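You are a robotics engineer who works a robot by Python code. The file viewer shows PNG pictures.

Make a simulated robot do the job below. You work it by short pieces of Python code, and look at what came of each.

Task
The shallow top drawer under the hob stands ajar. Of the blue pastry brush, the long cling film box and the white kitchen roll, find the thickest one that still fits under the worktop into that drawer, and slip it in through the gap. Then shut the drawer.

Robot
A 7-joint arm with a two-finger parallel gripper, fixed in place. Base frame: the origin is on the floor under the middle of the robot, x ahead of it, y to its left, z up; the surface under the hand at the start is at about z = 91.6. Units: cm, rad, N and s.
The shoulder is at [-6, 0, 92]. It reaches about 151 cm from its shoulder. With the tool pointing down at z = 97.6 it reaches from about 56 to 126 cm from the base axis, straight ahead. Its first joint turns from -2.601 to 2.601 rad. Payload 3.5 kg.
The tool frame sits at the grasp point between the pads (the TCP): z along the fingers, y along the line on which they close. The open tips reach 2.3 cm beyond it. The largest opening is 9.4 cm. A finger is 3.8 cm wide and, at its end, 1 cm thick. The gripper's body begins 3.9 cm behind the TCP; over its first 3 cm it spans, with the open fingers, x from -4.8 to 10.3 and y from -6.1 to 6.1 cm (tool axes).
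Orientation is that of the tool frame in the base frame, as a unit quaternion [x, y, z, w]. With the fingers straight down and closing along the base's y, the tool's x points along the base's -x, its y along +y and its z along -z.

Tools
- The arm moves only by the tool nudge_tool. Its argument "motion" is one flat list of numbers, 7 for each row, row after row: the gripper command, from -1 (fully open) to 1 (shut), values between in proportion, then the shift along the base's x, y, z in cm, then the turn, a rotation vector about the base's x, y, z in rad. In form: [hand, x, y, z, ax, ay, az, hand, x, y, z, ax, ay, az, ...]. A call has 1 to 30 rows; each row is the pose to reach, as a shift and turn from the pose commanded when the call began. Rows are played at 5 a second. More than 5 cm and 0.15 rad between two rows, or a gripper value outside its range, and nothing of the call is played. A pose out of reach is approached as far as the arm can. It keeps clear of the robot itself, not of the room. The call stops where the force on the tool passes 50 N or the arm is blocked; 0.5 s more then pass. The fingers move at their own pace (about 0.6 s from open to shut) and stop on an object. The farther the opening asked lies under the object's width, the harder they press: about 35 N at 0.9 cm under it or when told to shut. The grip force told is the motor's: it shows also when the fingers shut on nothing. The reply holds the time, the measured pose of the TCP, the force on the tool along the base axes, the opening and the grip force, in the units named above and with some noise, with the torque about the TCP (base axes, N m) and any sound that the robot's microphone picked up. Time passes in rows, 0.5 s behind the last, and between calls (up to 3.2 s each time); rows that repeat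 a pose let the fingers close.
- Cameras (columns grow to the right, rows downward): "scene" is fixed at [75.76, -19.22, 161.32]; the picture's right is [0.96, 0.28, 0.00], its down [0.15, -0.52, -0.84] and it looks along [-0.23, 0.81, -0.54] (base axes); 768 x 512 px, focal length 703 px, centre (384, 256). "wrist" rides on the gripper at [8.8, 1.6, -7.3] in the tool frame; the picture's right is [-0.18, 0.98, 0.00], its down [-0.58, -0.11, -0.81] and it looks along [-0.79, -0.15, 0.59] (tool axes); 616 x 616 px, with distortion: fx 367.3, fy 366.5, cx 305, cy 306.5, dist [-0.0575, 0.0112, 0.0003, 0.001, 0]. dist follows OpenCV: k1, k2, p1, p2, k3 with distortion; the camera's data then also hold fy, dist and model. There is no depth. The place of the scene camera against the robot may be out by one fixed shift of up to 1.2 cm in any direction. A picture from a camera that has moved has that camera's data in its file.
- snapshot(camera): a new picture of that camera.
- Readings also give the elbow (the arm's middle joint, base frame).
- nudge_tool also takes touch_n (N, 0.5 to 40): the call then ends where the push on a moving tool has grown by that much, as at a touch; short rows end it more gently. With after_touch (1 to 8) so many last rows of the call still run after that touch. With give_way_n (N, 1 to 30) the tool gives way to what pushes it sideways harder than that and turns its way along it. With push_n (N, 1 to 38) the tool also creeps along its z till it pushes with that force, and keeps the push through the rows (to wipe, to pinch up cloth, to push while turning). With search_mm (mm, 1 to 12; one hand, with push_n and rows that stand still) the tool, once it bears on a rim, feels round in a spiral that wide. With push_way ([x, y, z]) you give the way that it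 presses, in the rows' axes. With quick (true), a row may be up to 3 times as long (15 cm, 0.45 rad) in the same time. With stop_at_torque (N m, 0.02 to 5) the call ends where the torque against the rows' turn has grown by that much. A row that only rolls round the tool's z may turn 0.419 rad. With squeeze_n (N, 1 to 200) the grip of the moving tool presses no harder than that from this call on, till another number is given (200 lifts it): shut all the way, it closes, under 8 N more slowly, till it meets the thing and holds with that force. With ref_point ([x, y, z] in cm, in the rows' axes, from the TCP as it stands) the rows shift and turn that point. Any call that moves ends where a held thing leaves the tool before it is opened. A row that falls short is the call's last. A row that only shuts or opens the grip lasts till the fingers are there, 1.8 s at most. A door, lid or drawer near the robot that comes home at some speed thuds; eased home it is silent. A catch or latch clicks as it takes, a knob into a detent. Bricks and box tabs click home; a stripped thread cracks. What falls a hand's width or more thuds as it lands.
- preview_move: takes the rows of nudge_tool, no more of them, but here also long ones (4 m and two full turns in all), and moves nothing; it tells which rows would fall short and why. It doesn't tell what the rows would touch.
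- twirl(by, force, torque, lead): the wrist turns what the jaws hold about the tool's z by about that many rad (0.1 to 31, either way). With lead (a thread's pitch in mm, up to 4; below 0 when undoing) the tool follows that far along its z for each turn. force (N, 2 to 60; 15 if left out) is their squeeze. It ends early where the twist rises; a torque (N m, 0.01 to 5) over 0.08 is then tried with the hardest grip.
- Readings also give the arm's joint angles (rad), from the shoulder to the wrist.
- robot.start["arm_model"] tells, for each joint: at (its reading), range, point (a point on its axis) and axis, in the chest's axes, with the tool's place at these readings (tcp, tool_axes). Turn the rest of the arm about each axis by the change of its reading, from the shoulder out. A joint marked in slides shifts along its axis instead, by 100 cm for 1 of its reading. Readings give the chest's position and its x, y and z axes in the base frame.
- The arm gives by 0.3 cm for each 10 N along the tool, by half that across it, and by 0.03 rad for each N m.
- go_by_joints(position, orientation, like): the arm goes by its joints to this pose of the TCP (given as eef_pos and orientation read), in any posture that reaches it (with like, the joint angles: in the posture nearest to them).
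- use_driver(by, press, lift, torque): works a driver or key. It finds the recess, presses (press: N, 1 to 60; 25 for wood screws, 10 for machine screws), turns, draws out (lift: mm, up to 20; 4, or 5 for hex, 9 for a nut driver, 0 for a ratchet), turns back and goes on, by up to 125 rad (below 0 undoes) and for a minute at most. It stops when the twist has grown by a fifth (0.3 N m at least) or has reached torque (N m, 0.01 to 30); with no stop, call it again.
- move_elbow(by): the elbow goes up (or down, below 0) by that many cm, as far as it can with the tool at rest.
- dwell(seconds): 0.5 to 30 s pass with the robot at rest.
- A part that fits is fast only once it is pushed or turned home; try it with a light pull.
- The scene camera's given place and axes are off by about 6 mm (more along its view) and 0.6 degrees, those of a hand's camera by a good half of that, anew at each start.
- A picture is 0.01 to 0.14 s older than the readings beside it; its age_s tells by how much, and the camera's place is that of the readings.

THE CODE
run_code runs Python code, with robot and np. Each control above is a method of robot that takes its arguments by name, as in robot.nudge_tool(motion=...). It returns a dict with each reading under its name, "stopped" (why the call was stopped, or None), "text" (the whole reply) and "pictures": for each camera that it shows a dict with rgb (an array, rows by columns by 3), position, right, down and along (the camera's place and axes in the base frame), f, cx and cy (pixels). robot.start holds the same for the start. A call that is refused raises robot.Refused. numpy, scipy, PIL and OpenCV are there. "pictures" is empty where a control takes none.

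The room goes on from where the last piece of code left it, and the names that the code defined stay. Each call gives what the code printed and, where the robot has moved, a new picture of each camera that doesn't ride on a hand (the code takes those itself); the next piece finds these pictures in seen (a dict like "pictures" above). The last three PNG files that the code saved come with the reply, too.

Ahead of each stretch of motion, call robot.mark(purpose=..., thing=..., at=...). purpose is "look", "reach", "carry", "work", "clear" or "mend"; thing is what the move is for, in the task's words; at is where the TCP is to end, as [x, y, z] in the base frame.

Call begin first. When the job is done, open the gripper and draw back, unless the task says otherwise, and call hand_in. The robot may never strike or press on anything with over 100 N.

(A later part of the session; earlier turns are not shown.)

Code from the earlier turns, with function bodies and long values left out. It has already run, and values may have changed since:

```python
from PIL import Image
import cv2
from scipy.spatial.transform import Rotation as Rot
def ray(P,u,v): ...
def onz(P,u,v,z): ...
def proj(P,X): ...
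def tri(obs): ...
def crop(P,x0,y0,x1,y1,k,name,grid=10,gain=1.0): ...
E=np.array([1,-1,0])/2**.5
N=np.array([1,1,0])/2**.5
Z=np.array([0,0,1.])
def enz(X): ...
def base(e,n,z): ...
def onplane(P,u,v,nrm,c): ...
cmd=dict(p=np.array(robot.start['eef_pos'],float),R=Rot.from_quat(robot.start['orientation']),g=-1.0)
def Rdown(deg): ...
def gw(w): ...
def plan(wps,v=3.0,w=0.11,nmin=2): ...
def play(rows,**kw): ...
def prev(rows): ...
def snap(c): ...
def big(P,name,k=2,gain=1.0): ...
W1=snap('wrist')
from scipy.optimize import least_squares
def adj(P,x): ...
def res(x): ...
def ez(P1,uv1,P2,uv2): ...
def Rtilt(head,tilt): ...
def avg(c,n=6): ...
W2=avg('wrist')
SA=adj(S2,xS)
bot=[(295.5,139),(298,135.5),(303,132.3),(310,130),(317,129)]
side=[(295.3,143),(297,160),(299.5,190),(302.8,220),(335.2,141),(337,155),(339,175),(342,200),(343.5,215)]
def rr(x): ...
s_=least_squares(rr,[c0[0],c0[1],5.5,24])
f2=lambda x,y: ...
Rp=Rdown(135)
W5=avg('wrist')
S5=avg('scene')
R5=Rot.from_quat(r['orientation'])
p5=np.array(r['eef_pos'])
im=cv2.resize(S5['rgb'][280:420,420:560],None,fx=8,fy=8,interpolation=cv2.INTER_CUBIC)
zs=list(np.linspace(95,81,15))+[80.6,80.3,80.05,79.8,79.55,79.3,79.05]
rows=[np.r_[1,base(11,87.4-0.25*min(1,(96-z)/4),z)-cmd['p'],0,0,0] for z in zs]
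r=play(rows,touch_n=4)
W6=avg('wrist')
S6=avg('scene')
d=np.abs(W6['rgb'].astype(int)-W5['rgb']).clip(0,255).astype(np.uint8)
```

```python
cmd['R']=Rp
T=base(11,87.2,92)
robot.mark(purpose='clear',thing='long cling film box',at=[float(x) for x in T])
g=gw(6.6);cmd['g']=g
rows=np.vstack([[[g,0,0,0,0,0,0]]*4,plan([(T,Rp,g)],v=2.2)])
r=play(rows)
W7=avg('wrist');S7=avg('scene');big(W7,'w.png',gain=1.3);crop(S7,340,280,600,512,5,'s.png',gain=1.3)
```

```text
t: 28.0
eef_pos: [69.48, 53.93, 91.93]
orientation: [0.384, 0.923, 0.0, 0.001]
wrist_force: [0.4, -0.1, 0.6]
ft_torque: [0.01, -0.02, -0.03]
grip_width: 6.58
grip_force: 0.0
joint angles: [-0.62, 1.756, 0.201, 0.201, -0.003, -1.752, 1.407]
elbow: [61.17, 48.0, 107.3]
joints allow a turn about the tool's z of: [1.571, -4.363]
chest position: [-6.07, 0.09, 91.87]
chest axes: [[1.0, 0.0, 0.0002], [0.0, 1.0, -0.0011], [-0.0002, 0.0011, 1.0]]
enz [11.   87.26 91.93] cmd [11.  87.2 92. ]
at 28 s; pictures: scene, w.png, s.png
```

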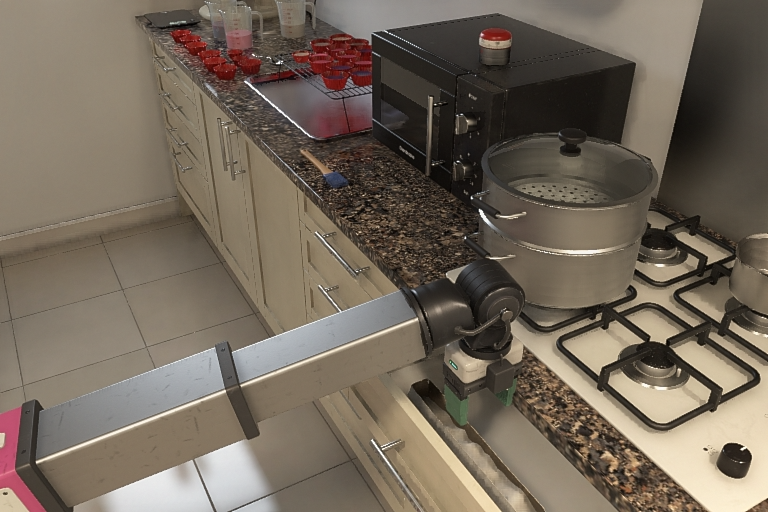

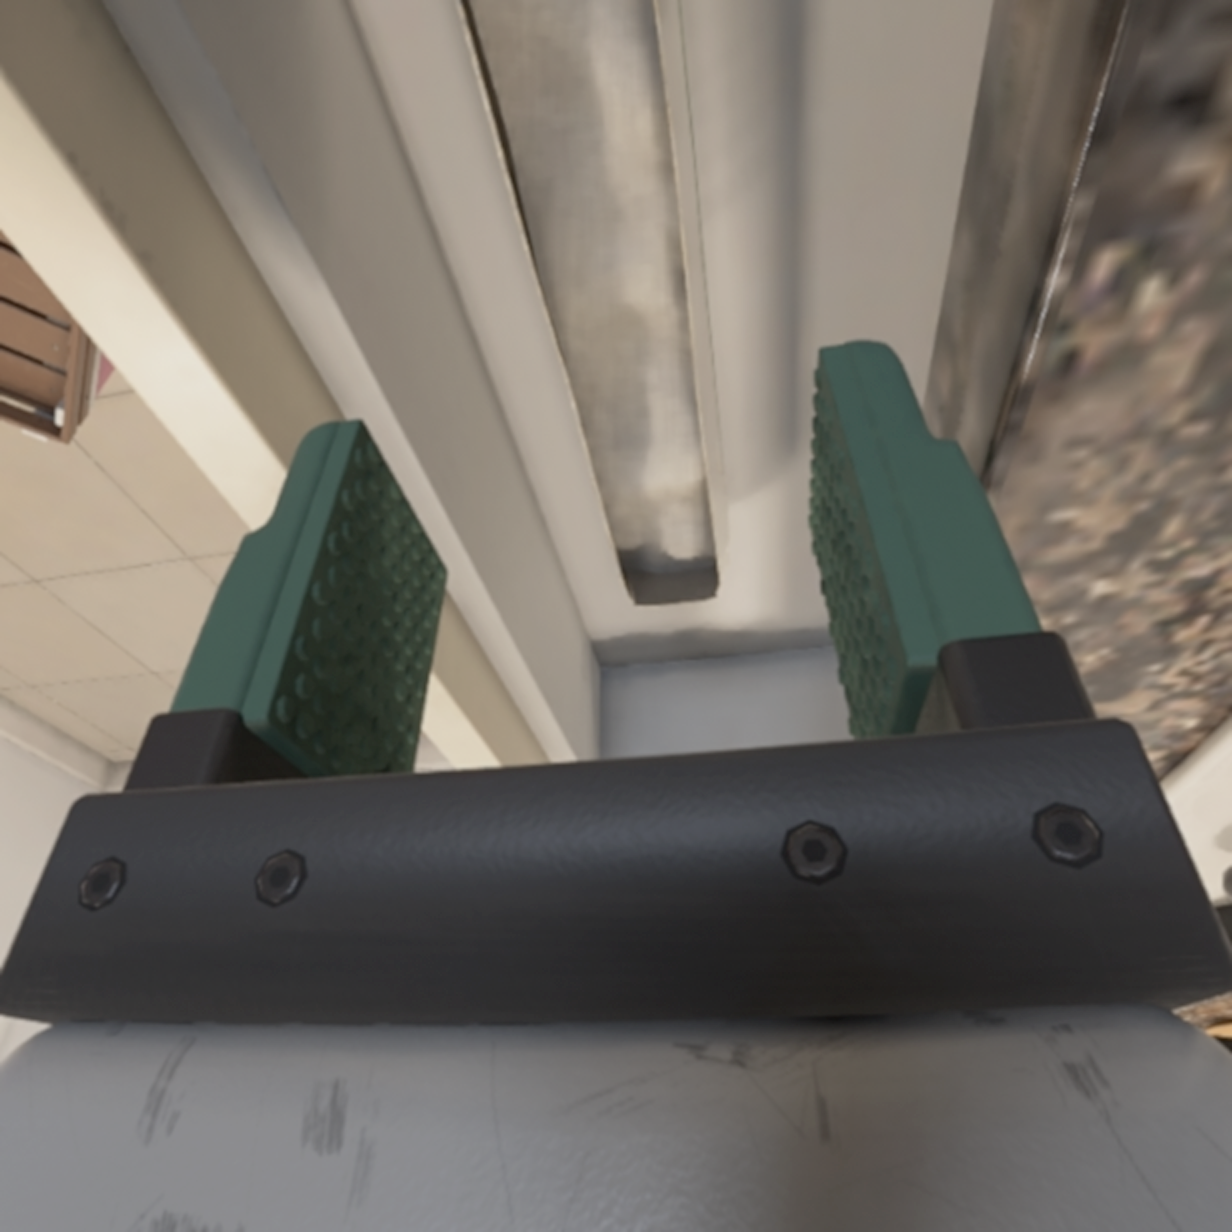

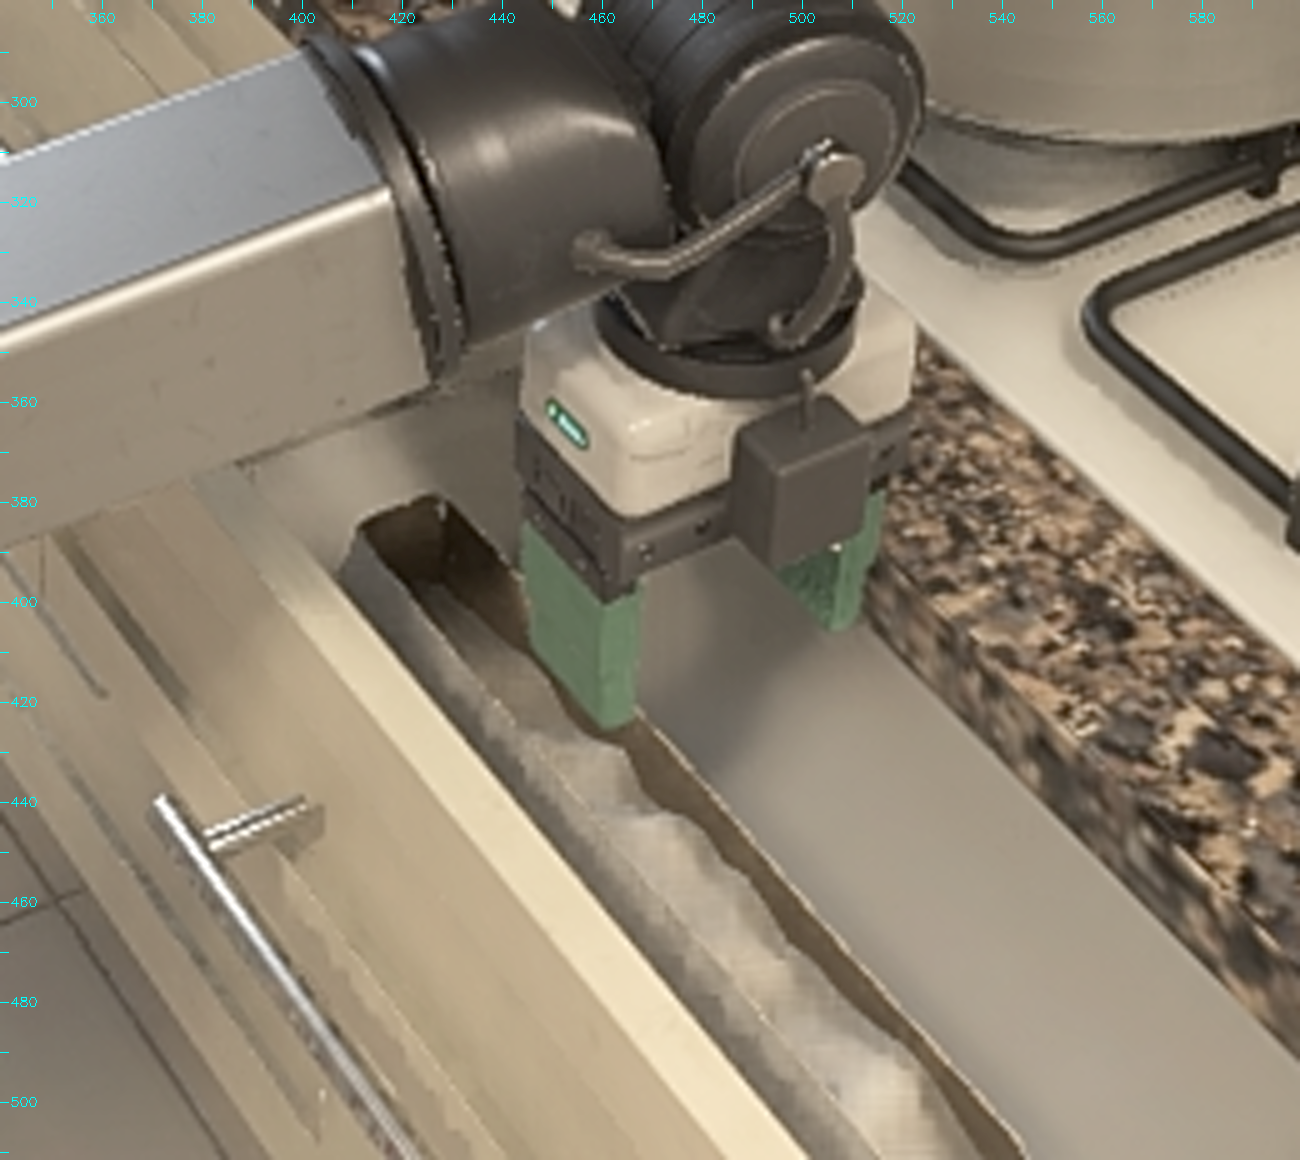

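```python
def nz(obs):
    A=[];b=[]
    for P,u,v in obs:
        o,d=ray(P,u,v);o=enz(o)[1:];d=enz(d)[1:];d/=np.linalg.norm(d);m=np.array([-d[1],d[0]]);A.append(m);b.append(m@o)
    x=np.linalg.lstsq(np.array(A),np.array(b),rcond=None)[0];return x,np.array(A)@x-b
print('front outer top',nz([(W5,167,239),(W7,0,115),(W7,125,266),(W1,258,259),(W2,110,0),(SA,484,511)]))
print('worktop under',nz([(W5,430,200),(W7,496,0),(W7,462,205),(W2,209,0),(SA,559.5,451)]))
def Rpush(t): return Rot.from_rotvec(E*np.radians(t))*Rp
T=base(11,73.5,86.8)
rows=plan([(base(11,81.5,94.3),Rpush(22),gw(3.5)),(base(11,74.2,92),Rpush(52),gw(0.5)),(T,Rpush(70),1)],v=3,w=0.11);prev(rows)
t=robot.preview_move(motion=[float(x) for x in rows.ravel()])['text']
# lowest point of the hand over the drawer front along the way
for q in rows:
    Rq=Rot.from_rotvec(q[4:])*cmd['R'];pq=cmd['p']+q[1:4];h=9.4*(1-q[0])/4+1.0
    pts=np.array([enz(pq+Rq.apply(x)) for x in [(0,h+1,2.3),(0,-h-1,2.3),(0,-4.8,-3.9)]]);print(pts[:,1:].ravel())
if 'every row' in t:
    robot.mark(purpose='reach',thing='shallow top drawer under the hob',at=[float(x) for x in T])
    r=play(rows,squeeze_n=200)
    W8=avg('wrist');S8=avg('scene');Image.fromarray(np.rot90(W8['rgb'])).resize((1232,1232),Image.LANCZOS).save('w.png');crop(S8,280,280,540,512,5,'s.png',gain=1.1)
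```

```text
front outer top (array([78.7 , 87.71]), array([-0.03,  0.13,  0.17, -0.22, -0.13,  0.15]))
worktop under (array([93.55, 87.03]), array([ 0.03,  0.01, -0.04, -0.  ,  0.01]))
14 every row is in reach
[92.16 90.   81.74 89.8  82.03 96.01]
[91.14 90.85 81.26 90.08 80.93 96.27]
[89.44 92.06 80.5  90.48 79.17 96.54]
[87.55 93.05 79.66 90.75 77.26 96.51]
[85.69 93.6  78.82 90.75 75.45 96.07]
[83.65 93.74 77.79 90.53 73.53 95.26]
[81.48 93.6  76.62 90.2  71.56 94.23]
[79.5  93.25 75.53 89.77 69.82 93.01]
[78.   92.75 74.8  89.25 68.59 91.65]
[77.26 92.16 74.64 88.59 68.11 90.17]
[76.79 90.91 74.7  87.28 67.97 88.04]
[76.49 89.31 74.81 85.63 68.02 85.67]
[76.37 88.25 74.93 84.52 68.14 84.14]
[76.35 87.89 74.98 84.13 68.19 83.62]
t: 31.0
eef_pos: [60.04, 44.04, 86.89]
orientation: [0.313, 0.756, 0.53, 0.222]
wrist_force: [-0.1, -1.0, -1.5]
ft_torque: [0.02, -0.02, -0.04]
grip_width: 0.0
grip_force: 27.2
joint angles: [-0.539, 1.585, 0.047, 0.047, 0.572, -0.431, 0.953]
elbow: [39.78, 27.47, 92.57]
joints allow a turn about the tool's z of: [2.094, -3.84]
chest position: [-5.97, 0.15, 91.87]
chest axes: [[1.0, 0.0, 0.0004], [0.0, 1.0, -0.0008], [-0.0004, 0.0008, 1.0]]
enz [11.31 73.6  86.89] cmd [11.  73.5 86.8]
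at 31 s; pictures: scene, w.png, s.png
```

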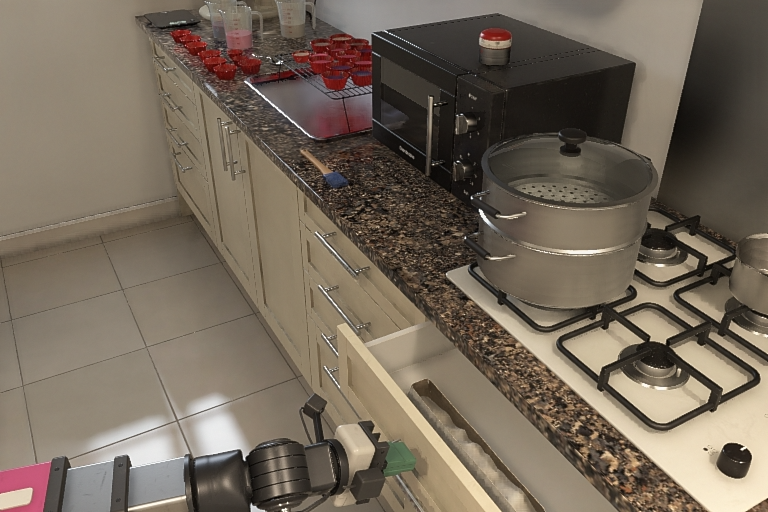

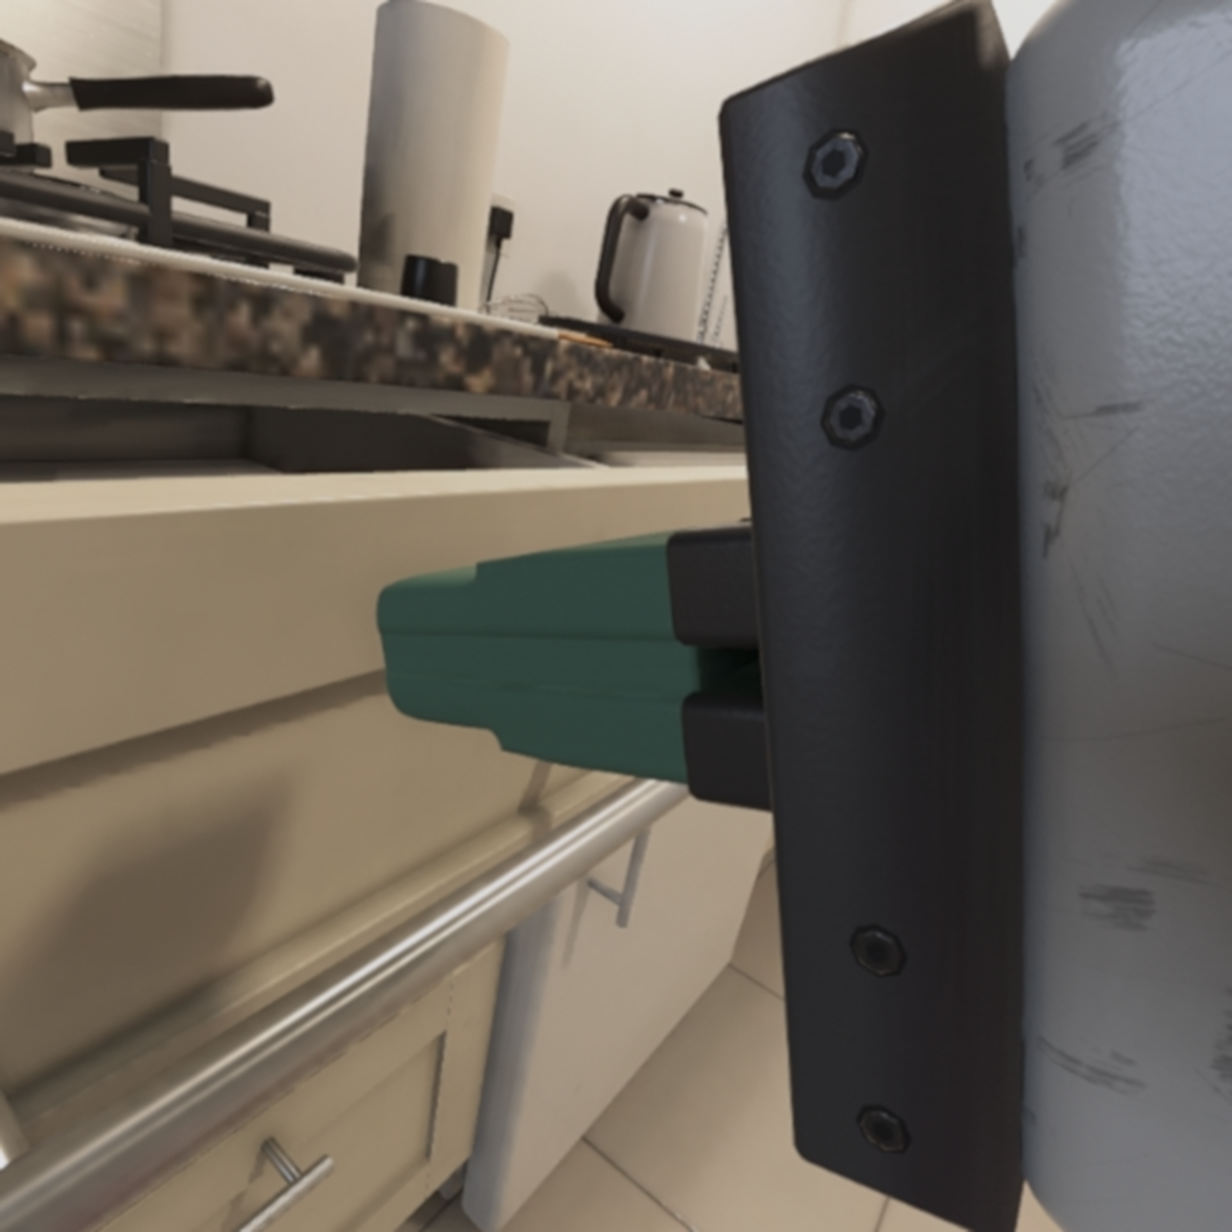

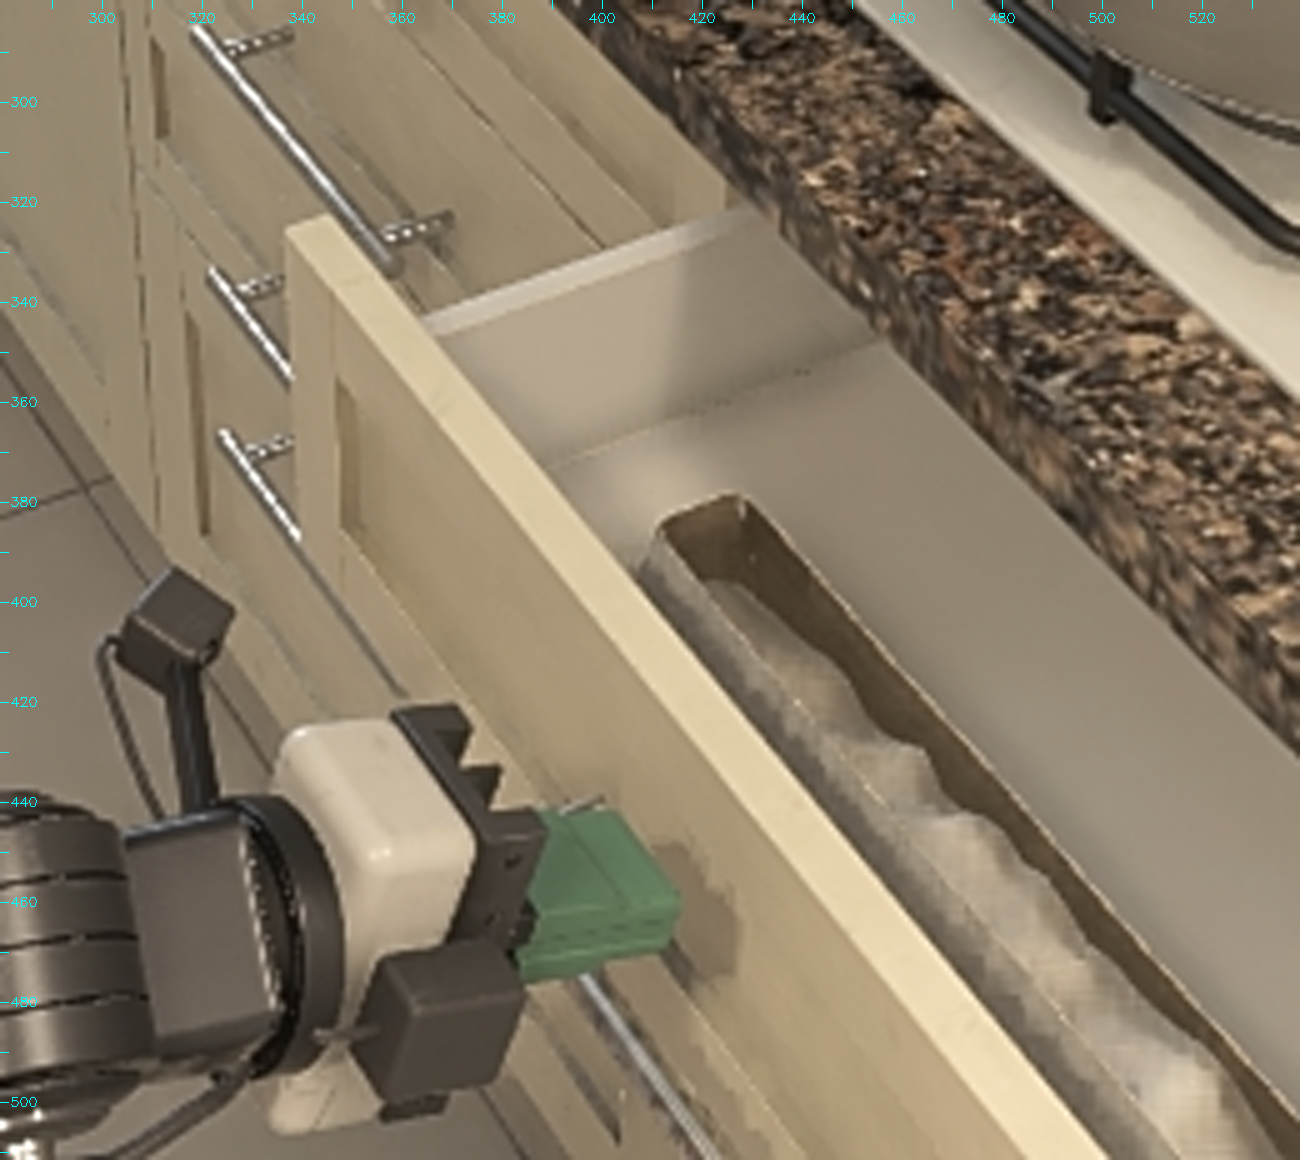

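```python
f8=lambda x,y:(615-((y+.5)/2-.5),(x+.5)/2-.5)
for n,nn,pts in(('worktop under',93.2,((0,354),(400,388),(700,415))),('worktop top',93.2,((0,236),(400,313))),('rail under',97.0,((0,394),(300,409),(545,422))),('front top',78.7,((0,523),(400,497),(700,481))),('front rail low',78.7,((0,773),(380,669))),('handle',75.0,((100,1140),(600,830)))):
    print(n,[enz(onplane(W8,*f8(*p),N,nn)) for p in pts])
print('handle',nz([(W8,*f8(100,1140)),(W1,269,277),(SA,371.5,440)]))
def rr2(x):
    o=[]
    for P,uv in [(W2,s) for s in side]+[(W8,f8(*p)) for p in((376,15),(368,130),(358,270),(509,50),(495,180),(480,300))]:
        p,d=ray(P,*uv);d=d[:2]/np.linalg.norm(d[:2]);q=x[:2]-p[:2];o.append(abs(q[0]*d[1]-q[1]*d[0])-x[2])
    for uv in bot:o.append((np.linalg.norm(onz(W2,*uv,91.6)[:2]-x[:2])-x[2])*.5)
    return o
print('roll diam',2*least_squares(rr2,s_.x[:3]).x[2])
print('neighbour front edge',enz(onplane(SA,424.6,319,E,-18.1)),'carcass',enz(onplane(W8,*f8(548,435),E,39.2)))
print('neighbour handle',enz(onplane(SA,314.5,231.5,Z,80.8)),enz(onplane(SA,371.5,440,Z,80.8)))
```

```text
worktop under [array([ 9.48, 93.2 , 88.17]), array([23.41, 93.2 , 88.08]), array([49.51, 93.2 , 88.07])]
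worktop top [array([ 9.69, 93.2 , 91.22]), array([23.09, 93.2 , 91.03])]
rail under [array([10.41, 97.  , 86.52]), array([21.21, 97.  , 86.45]), array([37.53, 97.  , 86.41])]
front top [array([ 5.41, 78.7 , 87.56]), array([11.91, 78.7 , 87.57]), array([24.09, 78.7 , 87.54])]
front rail low [array([ 5.06, 78.7 , 83.91]), array([11.74, 78.7 , 83.88])]
handle [array([ 4.64, 75.  , 80.35]), array([15.81, 75.  , 79.92])]
handle (array([74.78, 80.79]), array([ 0.08,  0.02, -0.1 ]))
roll diam 11.218695251278806
neighbour front edge [-18.1   96.72  81.78] carcass [39.2  98.02 85.46]
neighbour handle [-57.92  92.81  80.8 ] [ 1.91 74.88 80.8 ]
at 31 s; pictures: none, as the robot has not moved
```

```python
ns=[74.0,74.7,75.4,76.1]+list(np.linspace(77.1,92.8,16))+list(92.8+0.27*np.arange(1,10))
rows=[]
for i,n in enumerate(ns):
    f=min(1,(i+1)/3)
    rows.append(np.r_[1,base(11,n,86.8-1.3*f)-cmd['p'],E*np.radians(8*f)])
t=robot.preview_move(motion=[float(x) for x in np.ravel(rows)])['text'];print(t)
if 'every row' in t:
    robot.mark(purpose='work',thing='shallow top drawer under the hob',at=[float(x) for x in base(11,94.2,85.5)])
    r=play(rows,touch_n=16)
    W9=avg('wrist');S9=avg('scene');Image.fromarray(np.rot90(W9['rgb'])).resize((1232,1232),Image.LANCZOS).save('w.png');crop(S9,340,280,620,512,5,'s.png',gain=1.1)
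```

```text
every row is in reach
t: 41.4
eef_pos: [74.47, 59.0, 85.63]
orientation: [0.297, 0.719, 0.58, 0.24]
wrist_force: [-2.7, -1.2, -0.5]
ft_torque: [-0.02, 0.01, -0.01]
grip_width: 0.0
grip_force: 27.5
joint angles: [-0.6, 1.539, 0.147, 0.147, 0.789, -0.258, 0.759]
elbow: [54.54, 41.44, 89.58]
joints allow a turn about the tool's z of: [2.269, -3.665]
chest position: [-5.96, 0.17, 91.87]
chest axes: [[1.0, 0.0, 0.0003], [0.0, 1.0, -0.001], [-0.0003, 0.001, 1.0]]
heard: click
stopped in row 29: the force on the tool changed by as much as was asked; the commanded pose now lies on the row's line, as far along as the tool got
enz [10.94 94.38 85.63] cmd [10.94 94.38 85.63]
at 41 s; pictures: scene, w.png, s.png
```

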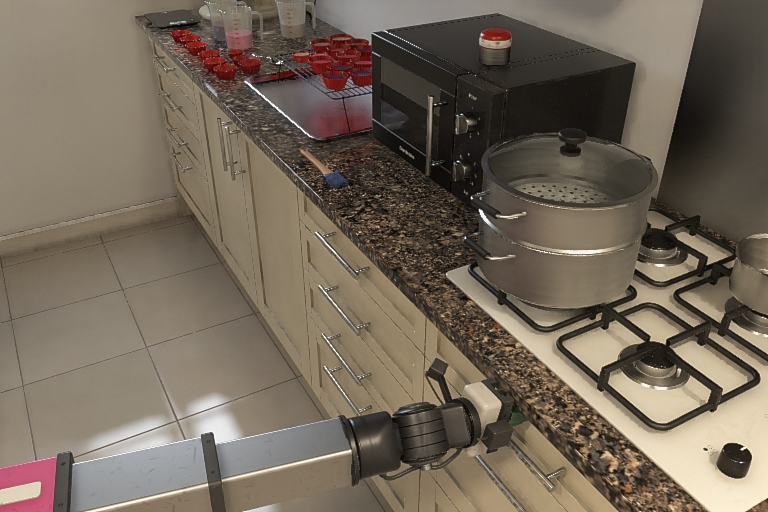

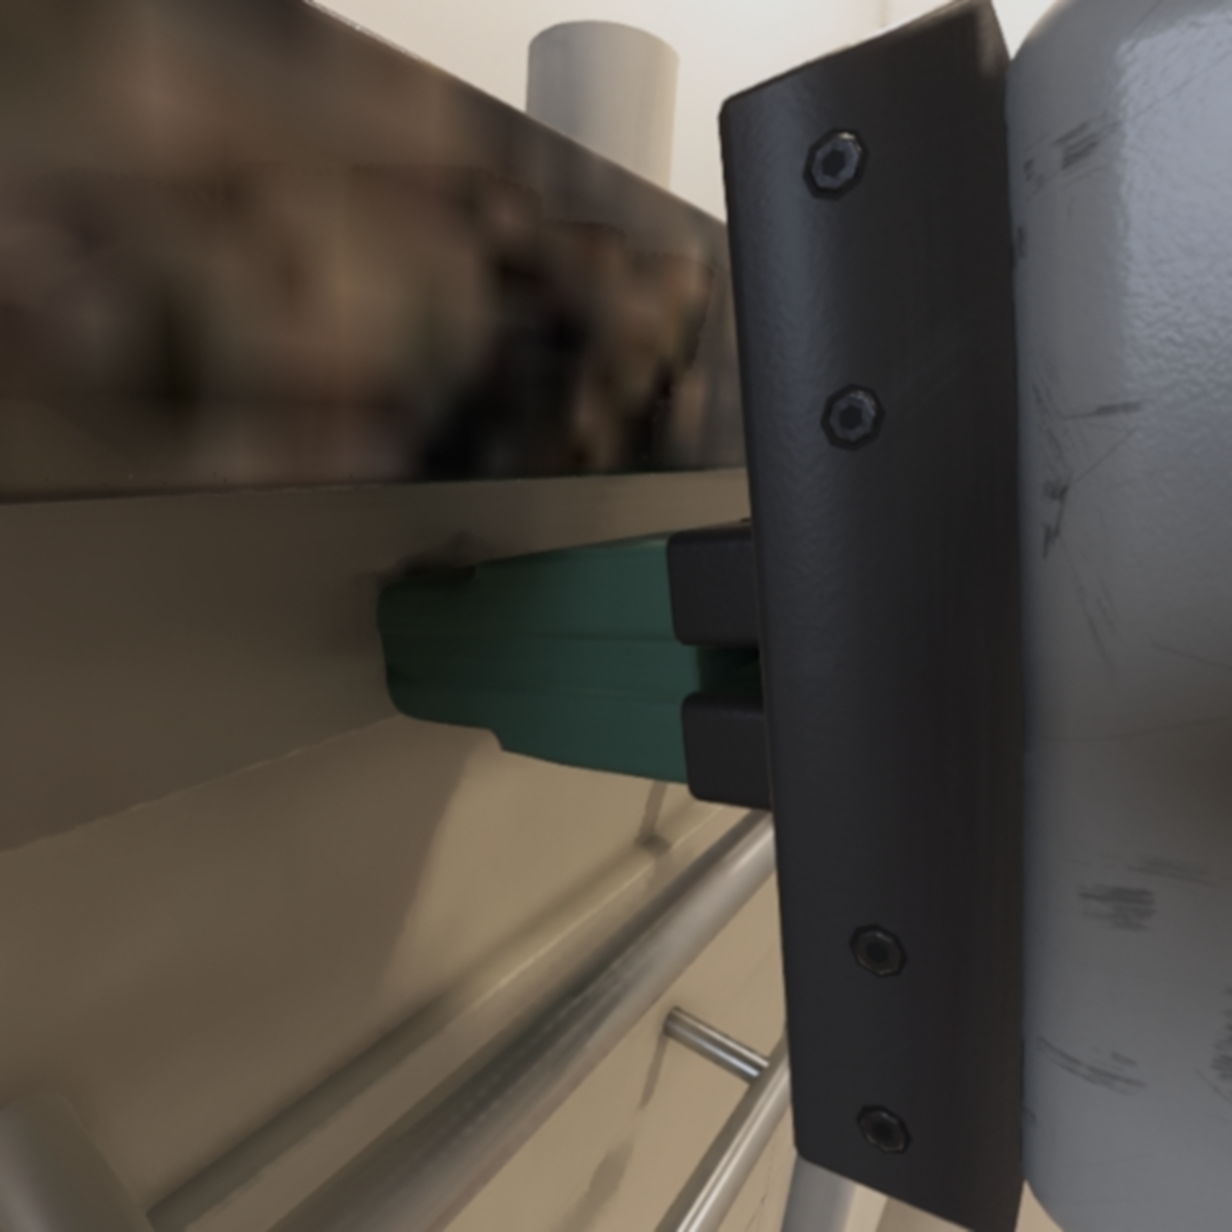

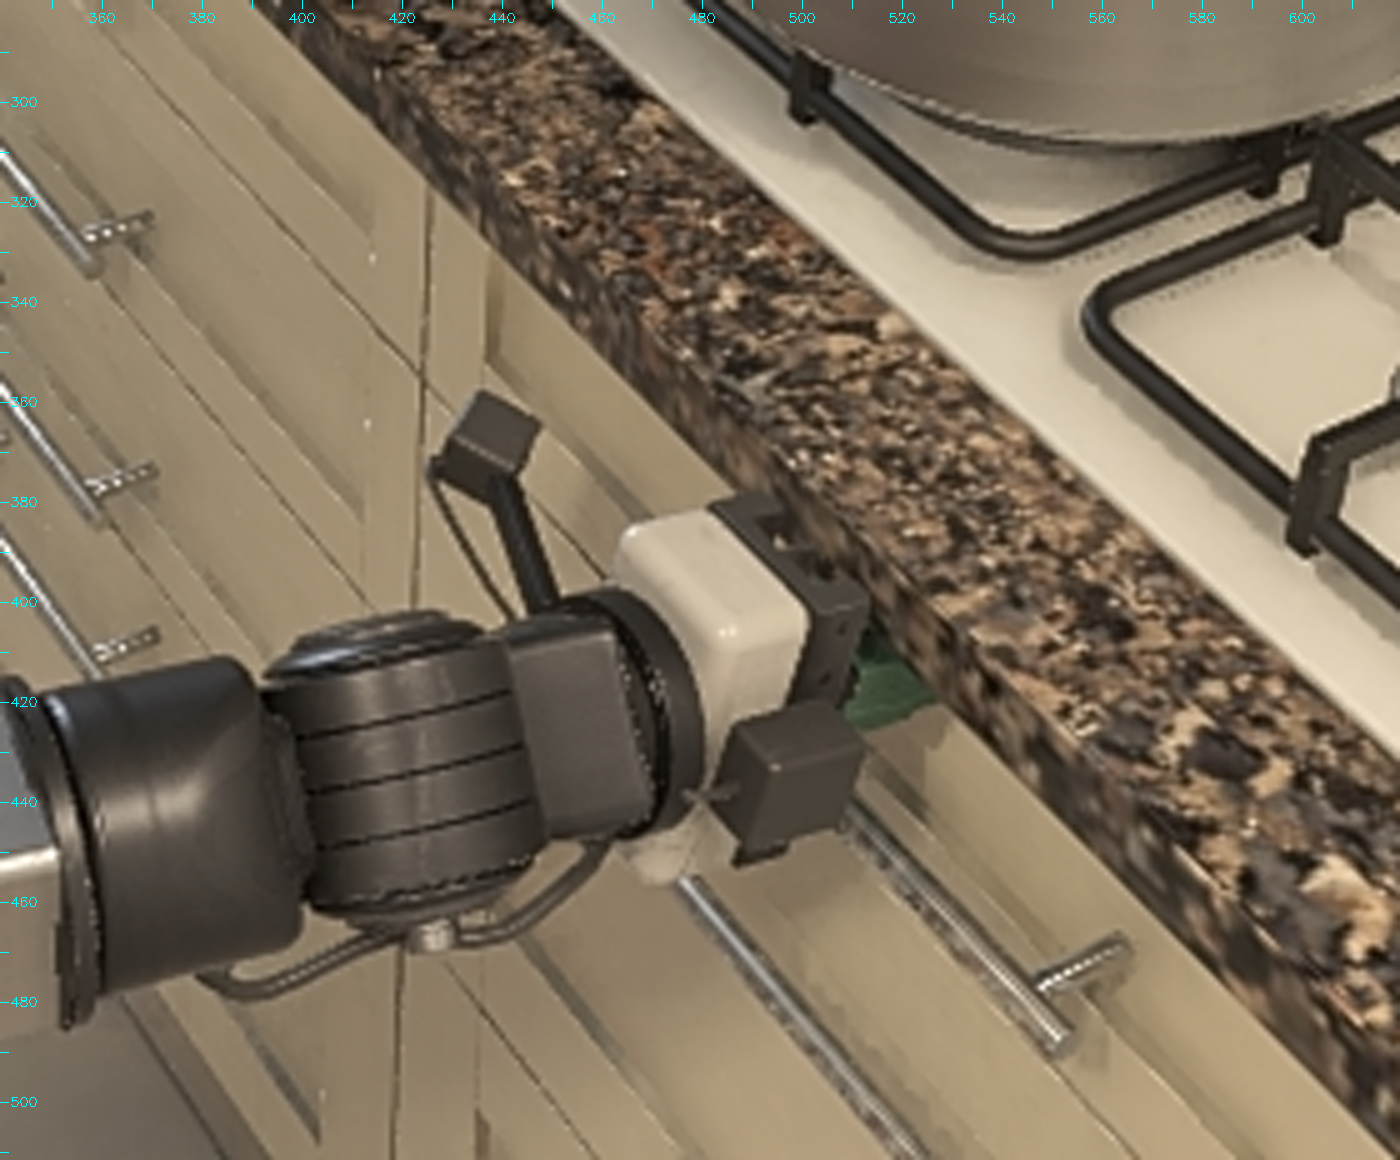

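```python
T=base(11,76,92)
rows=plan([(base(11,87,85.9),cmd['R'],1),(T,cmd['R'],-1)],v=2.5);prev(rows)
robot.mark(purpose='clear',thing='shallow top drawer under the hob',at=[float(x) for x in T])
r=play(rows)
W10=avg('wrist');S10=avg('scene');Image.fromarray(np.rot90(W10['rgb'])).resize((1232,1232),Image.LANCZOS).save('w.png');crop(S10,340,280,620,512,5,'s.png',gain=1.1)
```

```text
10 every row is in reach
t: 43.8
eef_pos: [61.47, 45.88, 91.92]
orientation: [0.297, 0.719, 0.581, 0.239]
wrist_force: [-0.2, -0.4, 0.9]
ft_torque: [-0.03, 0.0, -0.01]
grip_width: 9.39
grip_force: 0.1
joint angles: [-0.548, 1.628, 0.056, 0.056, 0.721, -0.36, 0.833]
elbow: [41.07, 28.7, 94.97]
joints allow a turn about the tool's z of: [2.094, -3.84]
chest position: [-5.97, 0.15, 91.87]
chest axes: [[1.0, 0.0, 0.0003], [0.0, 1.0, -0.0008], [-0.0003, 0.0008, 1.0]]
enz [11.02 75.91 91.92] cmd [11. 76. 92.]
at 44 s; pictures: scene, w.png, s.png
```

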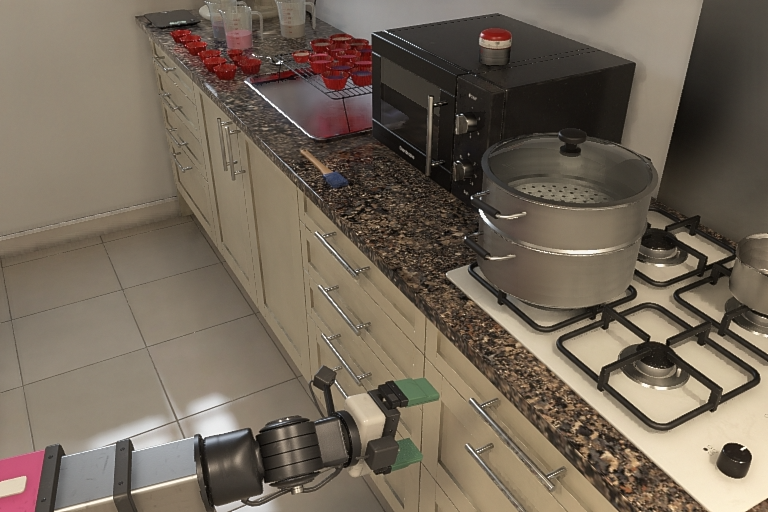

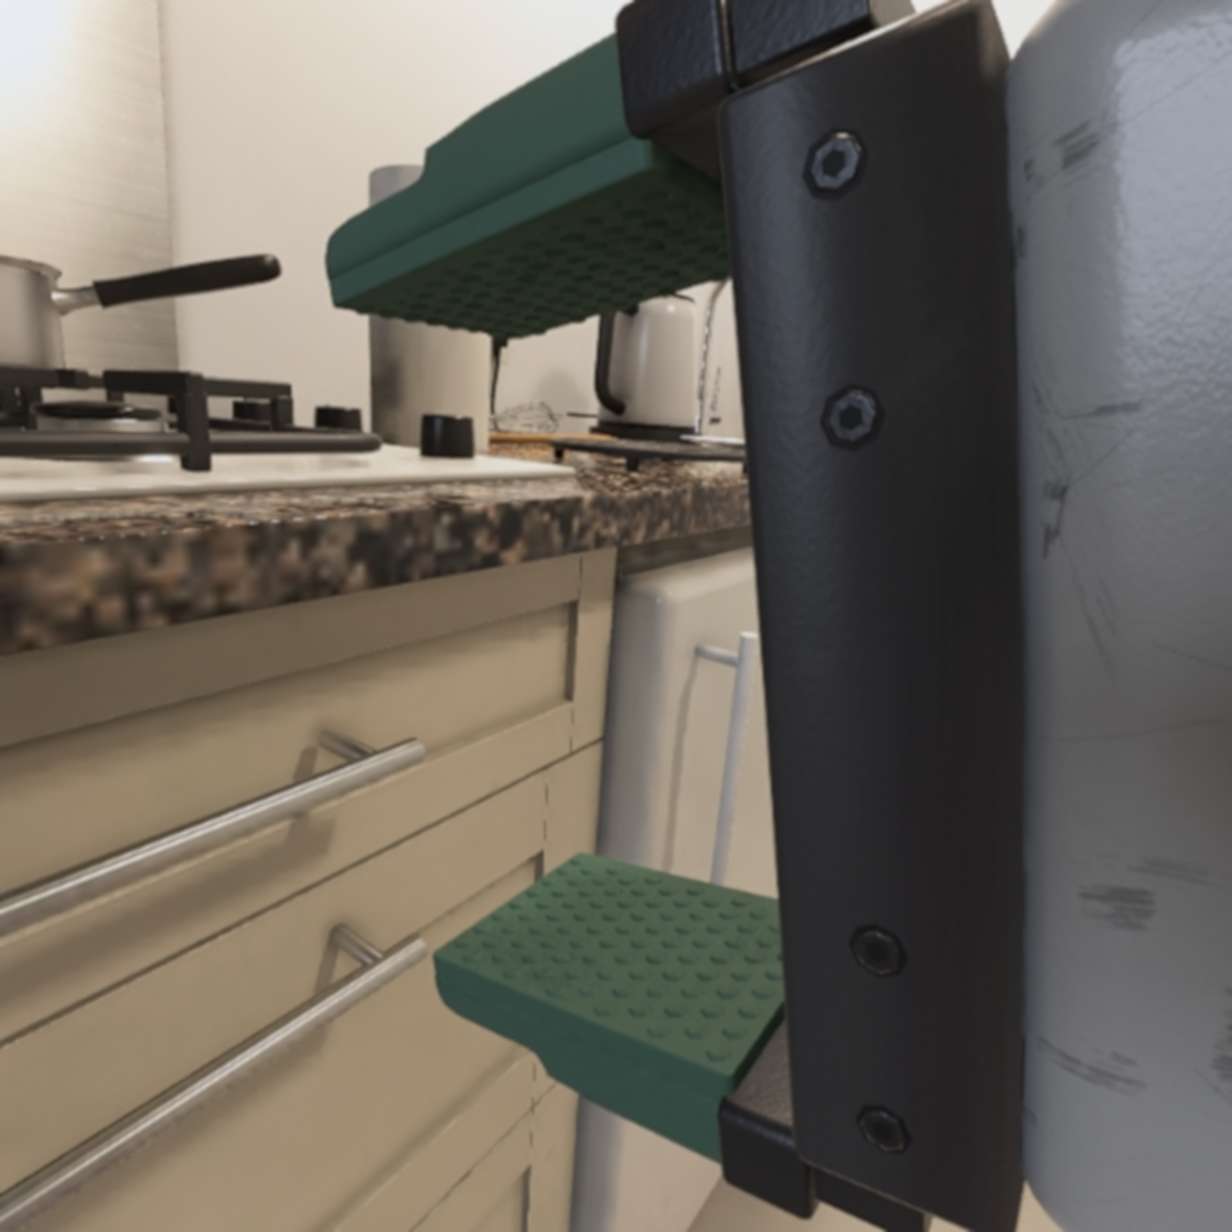

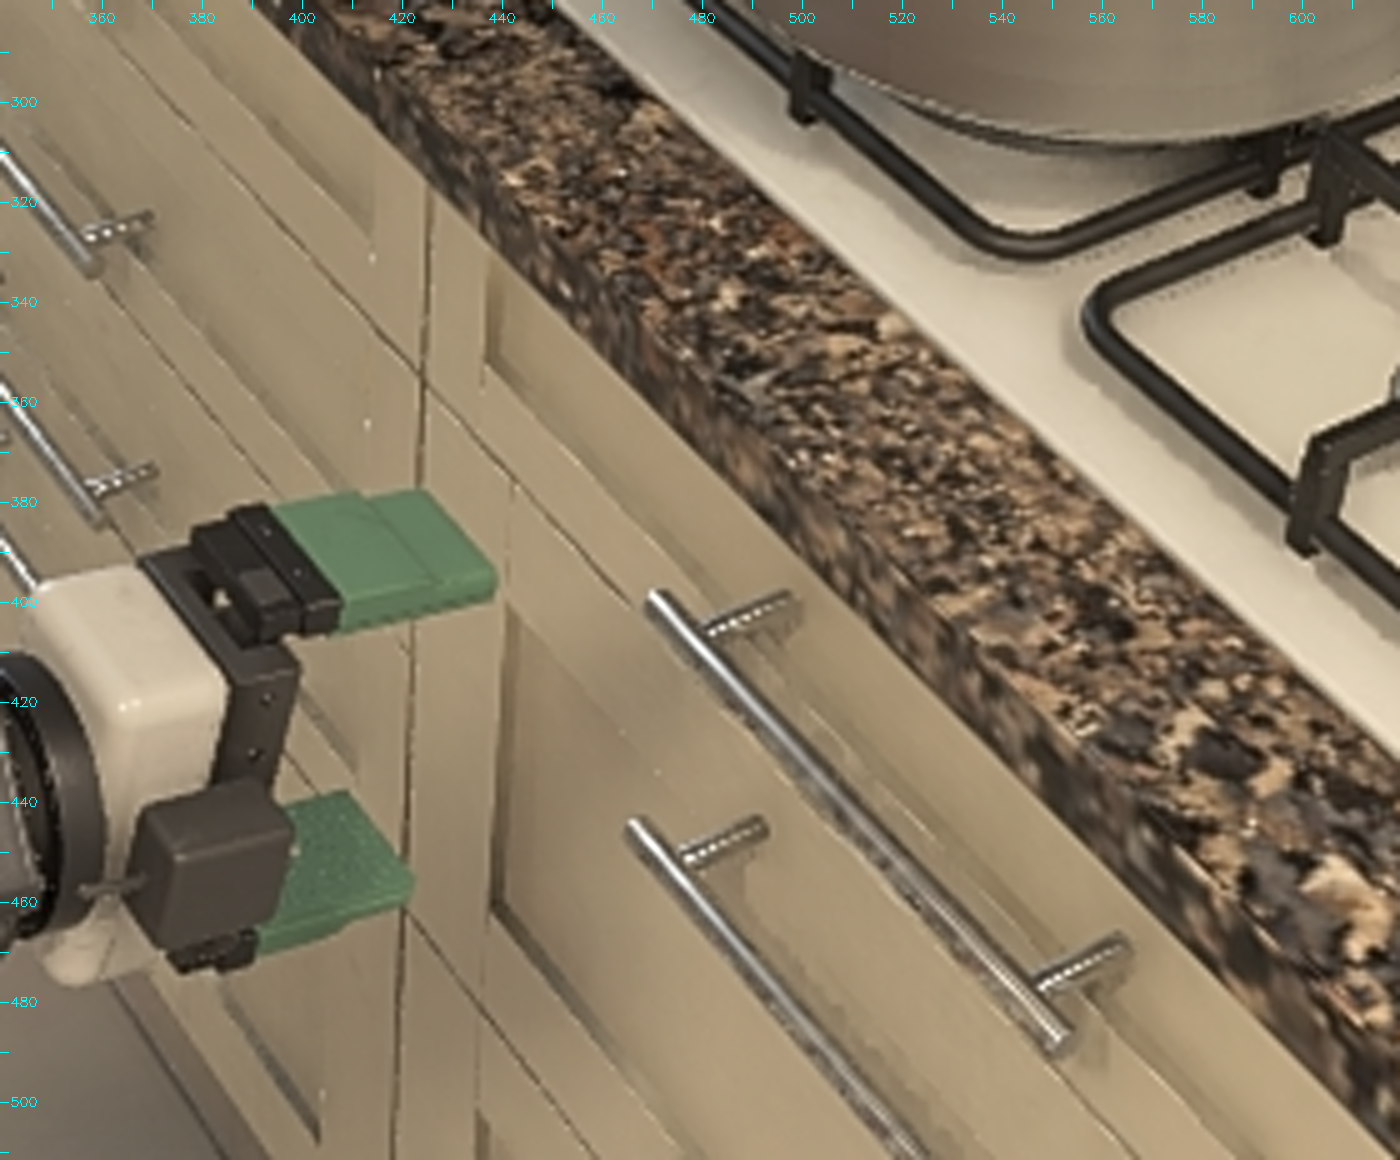

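Request:
hand_in()

```text
Handed in.
```

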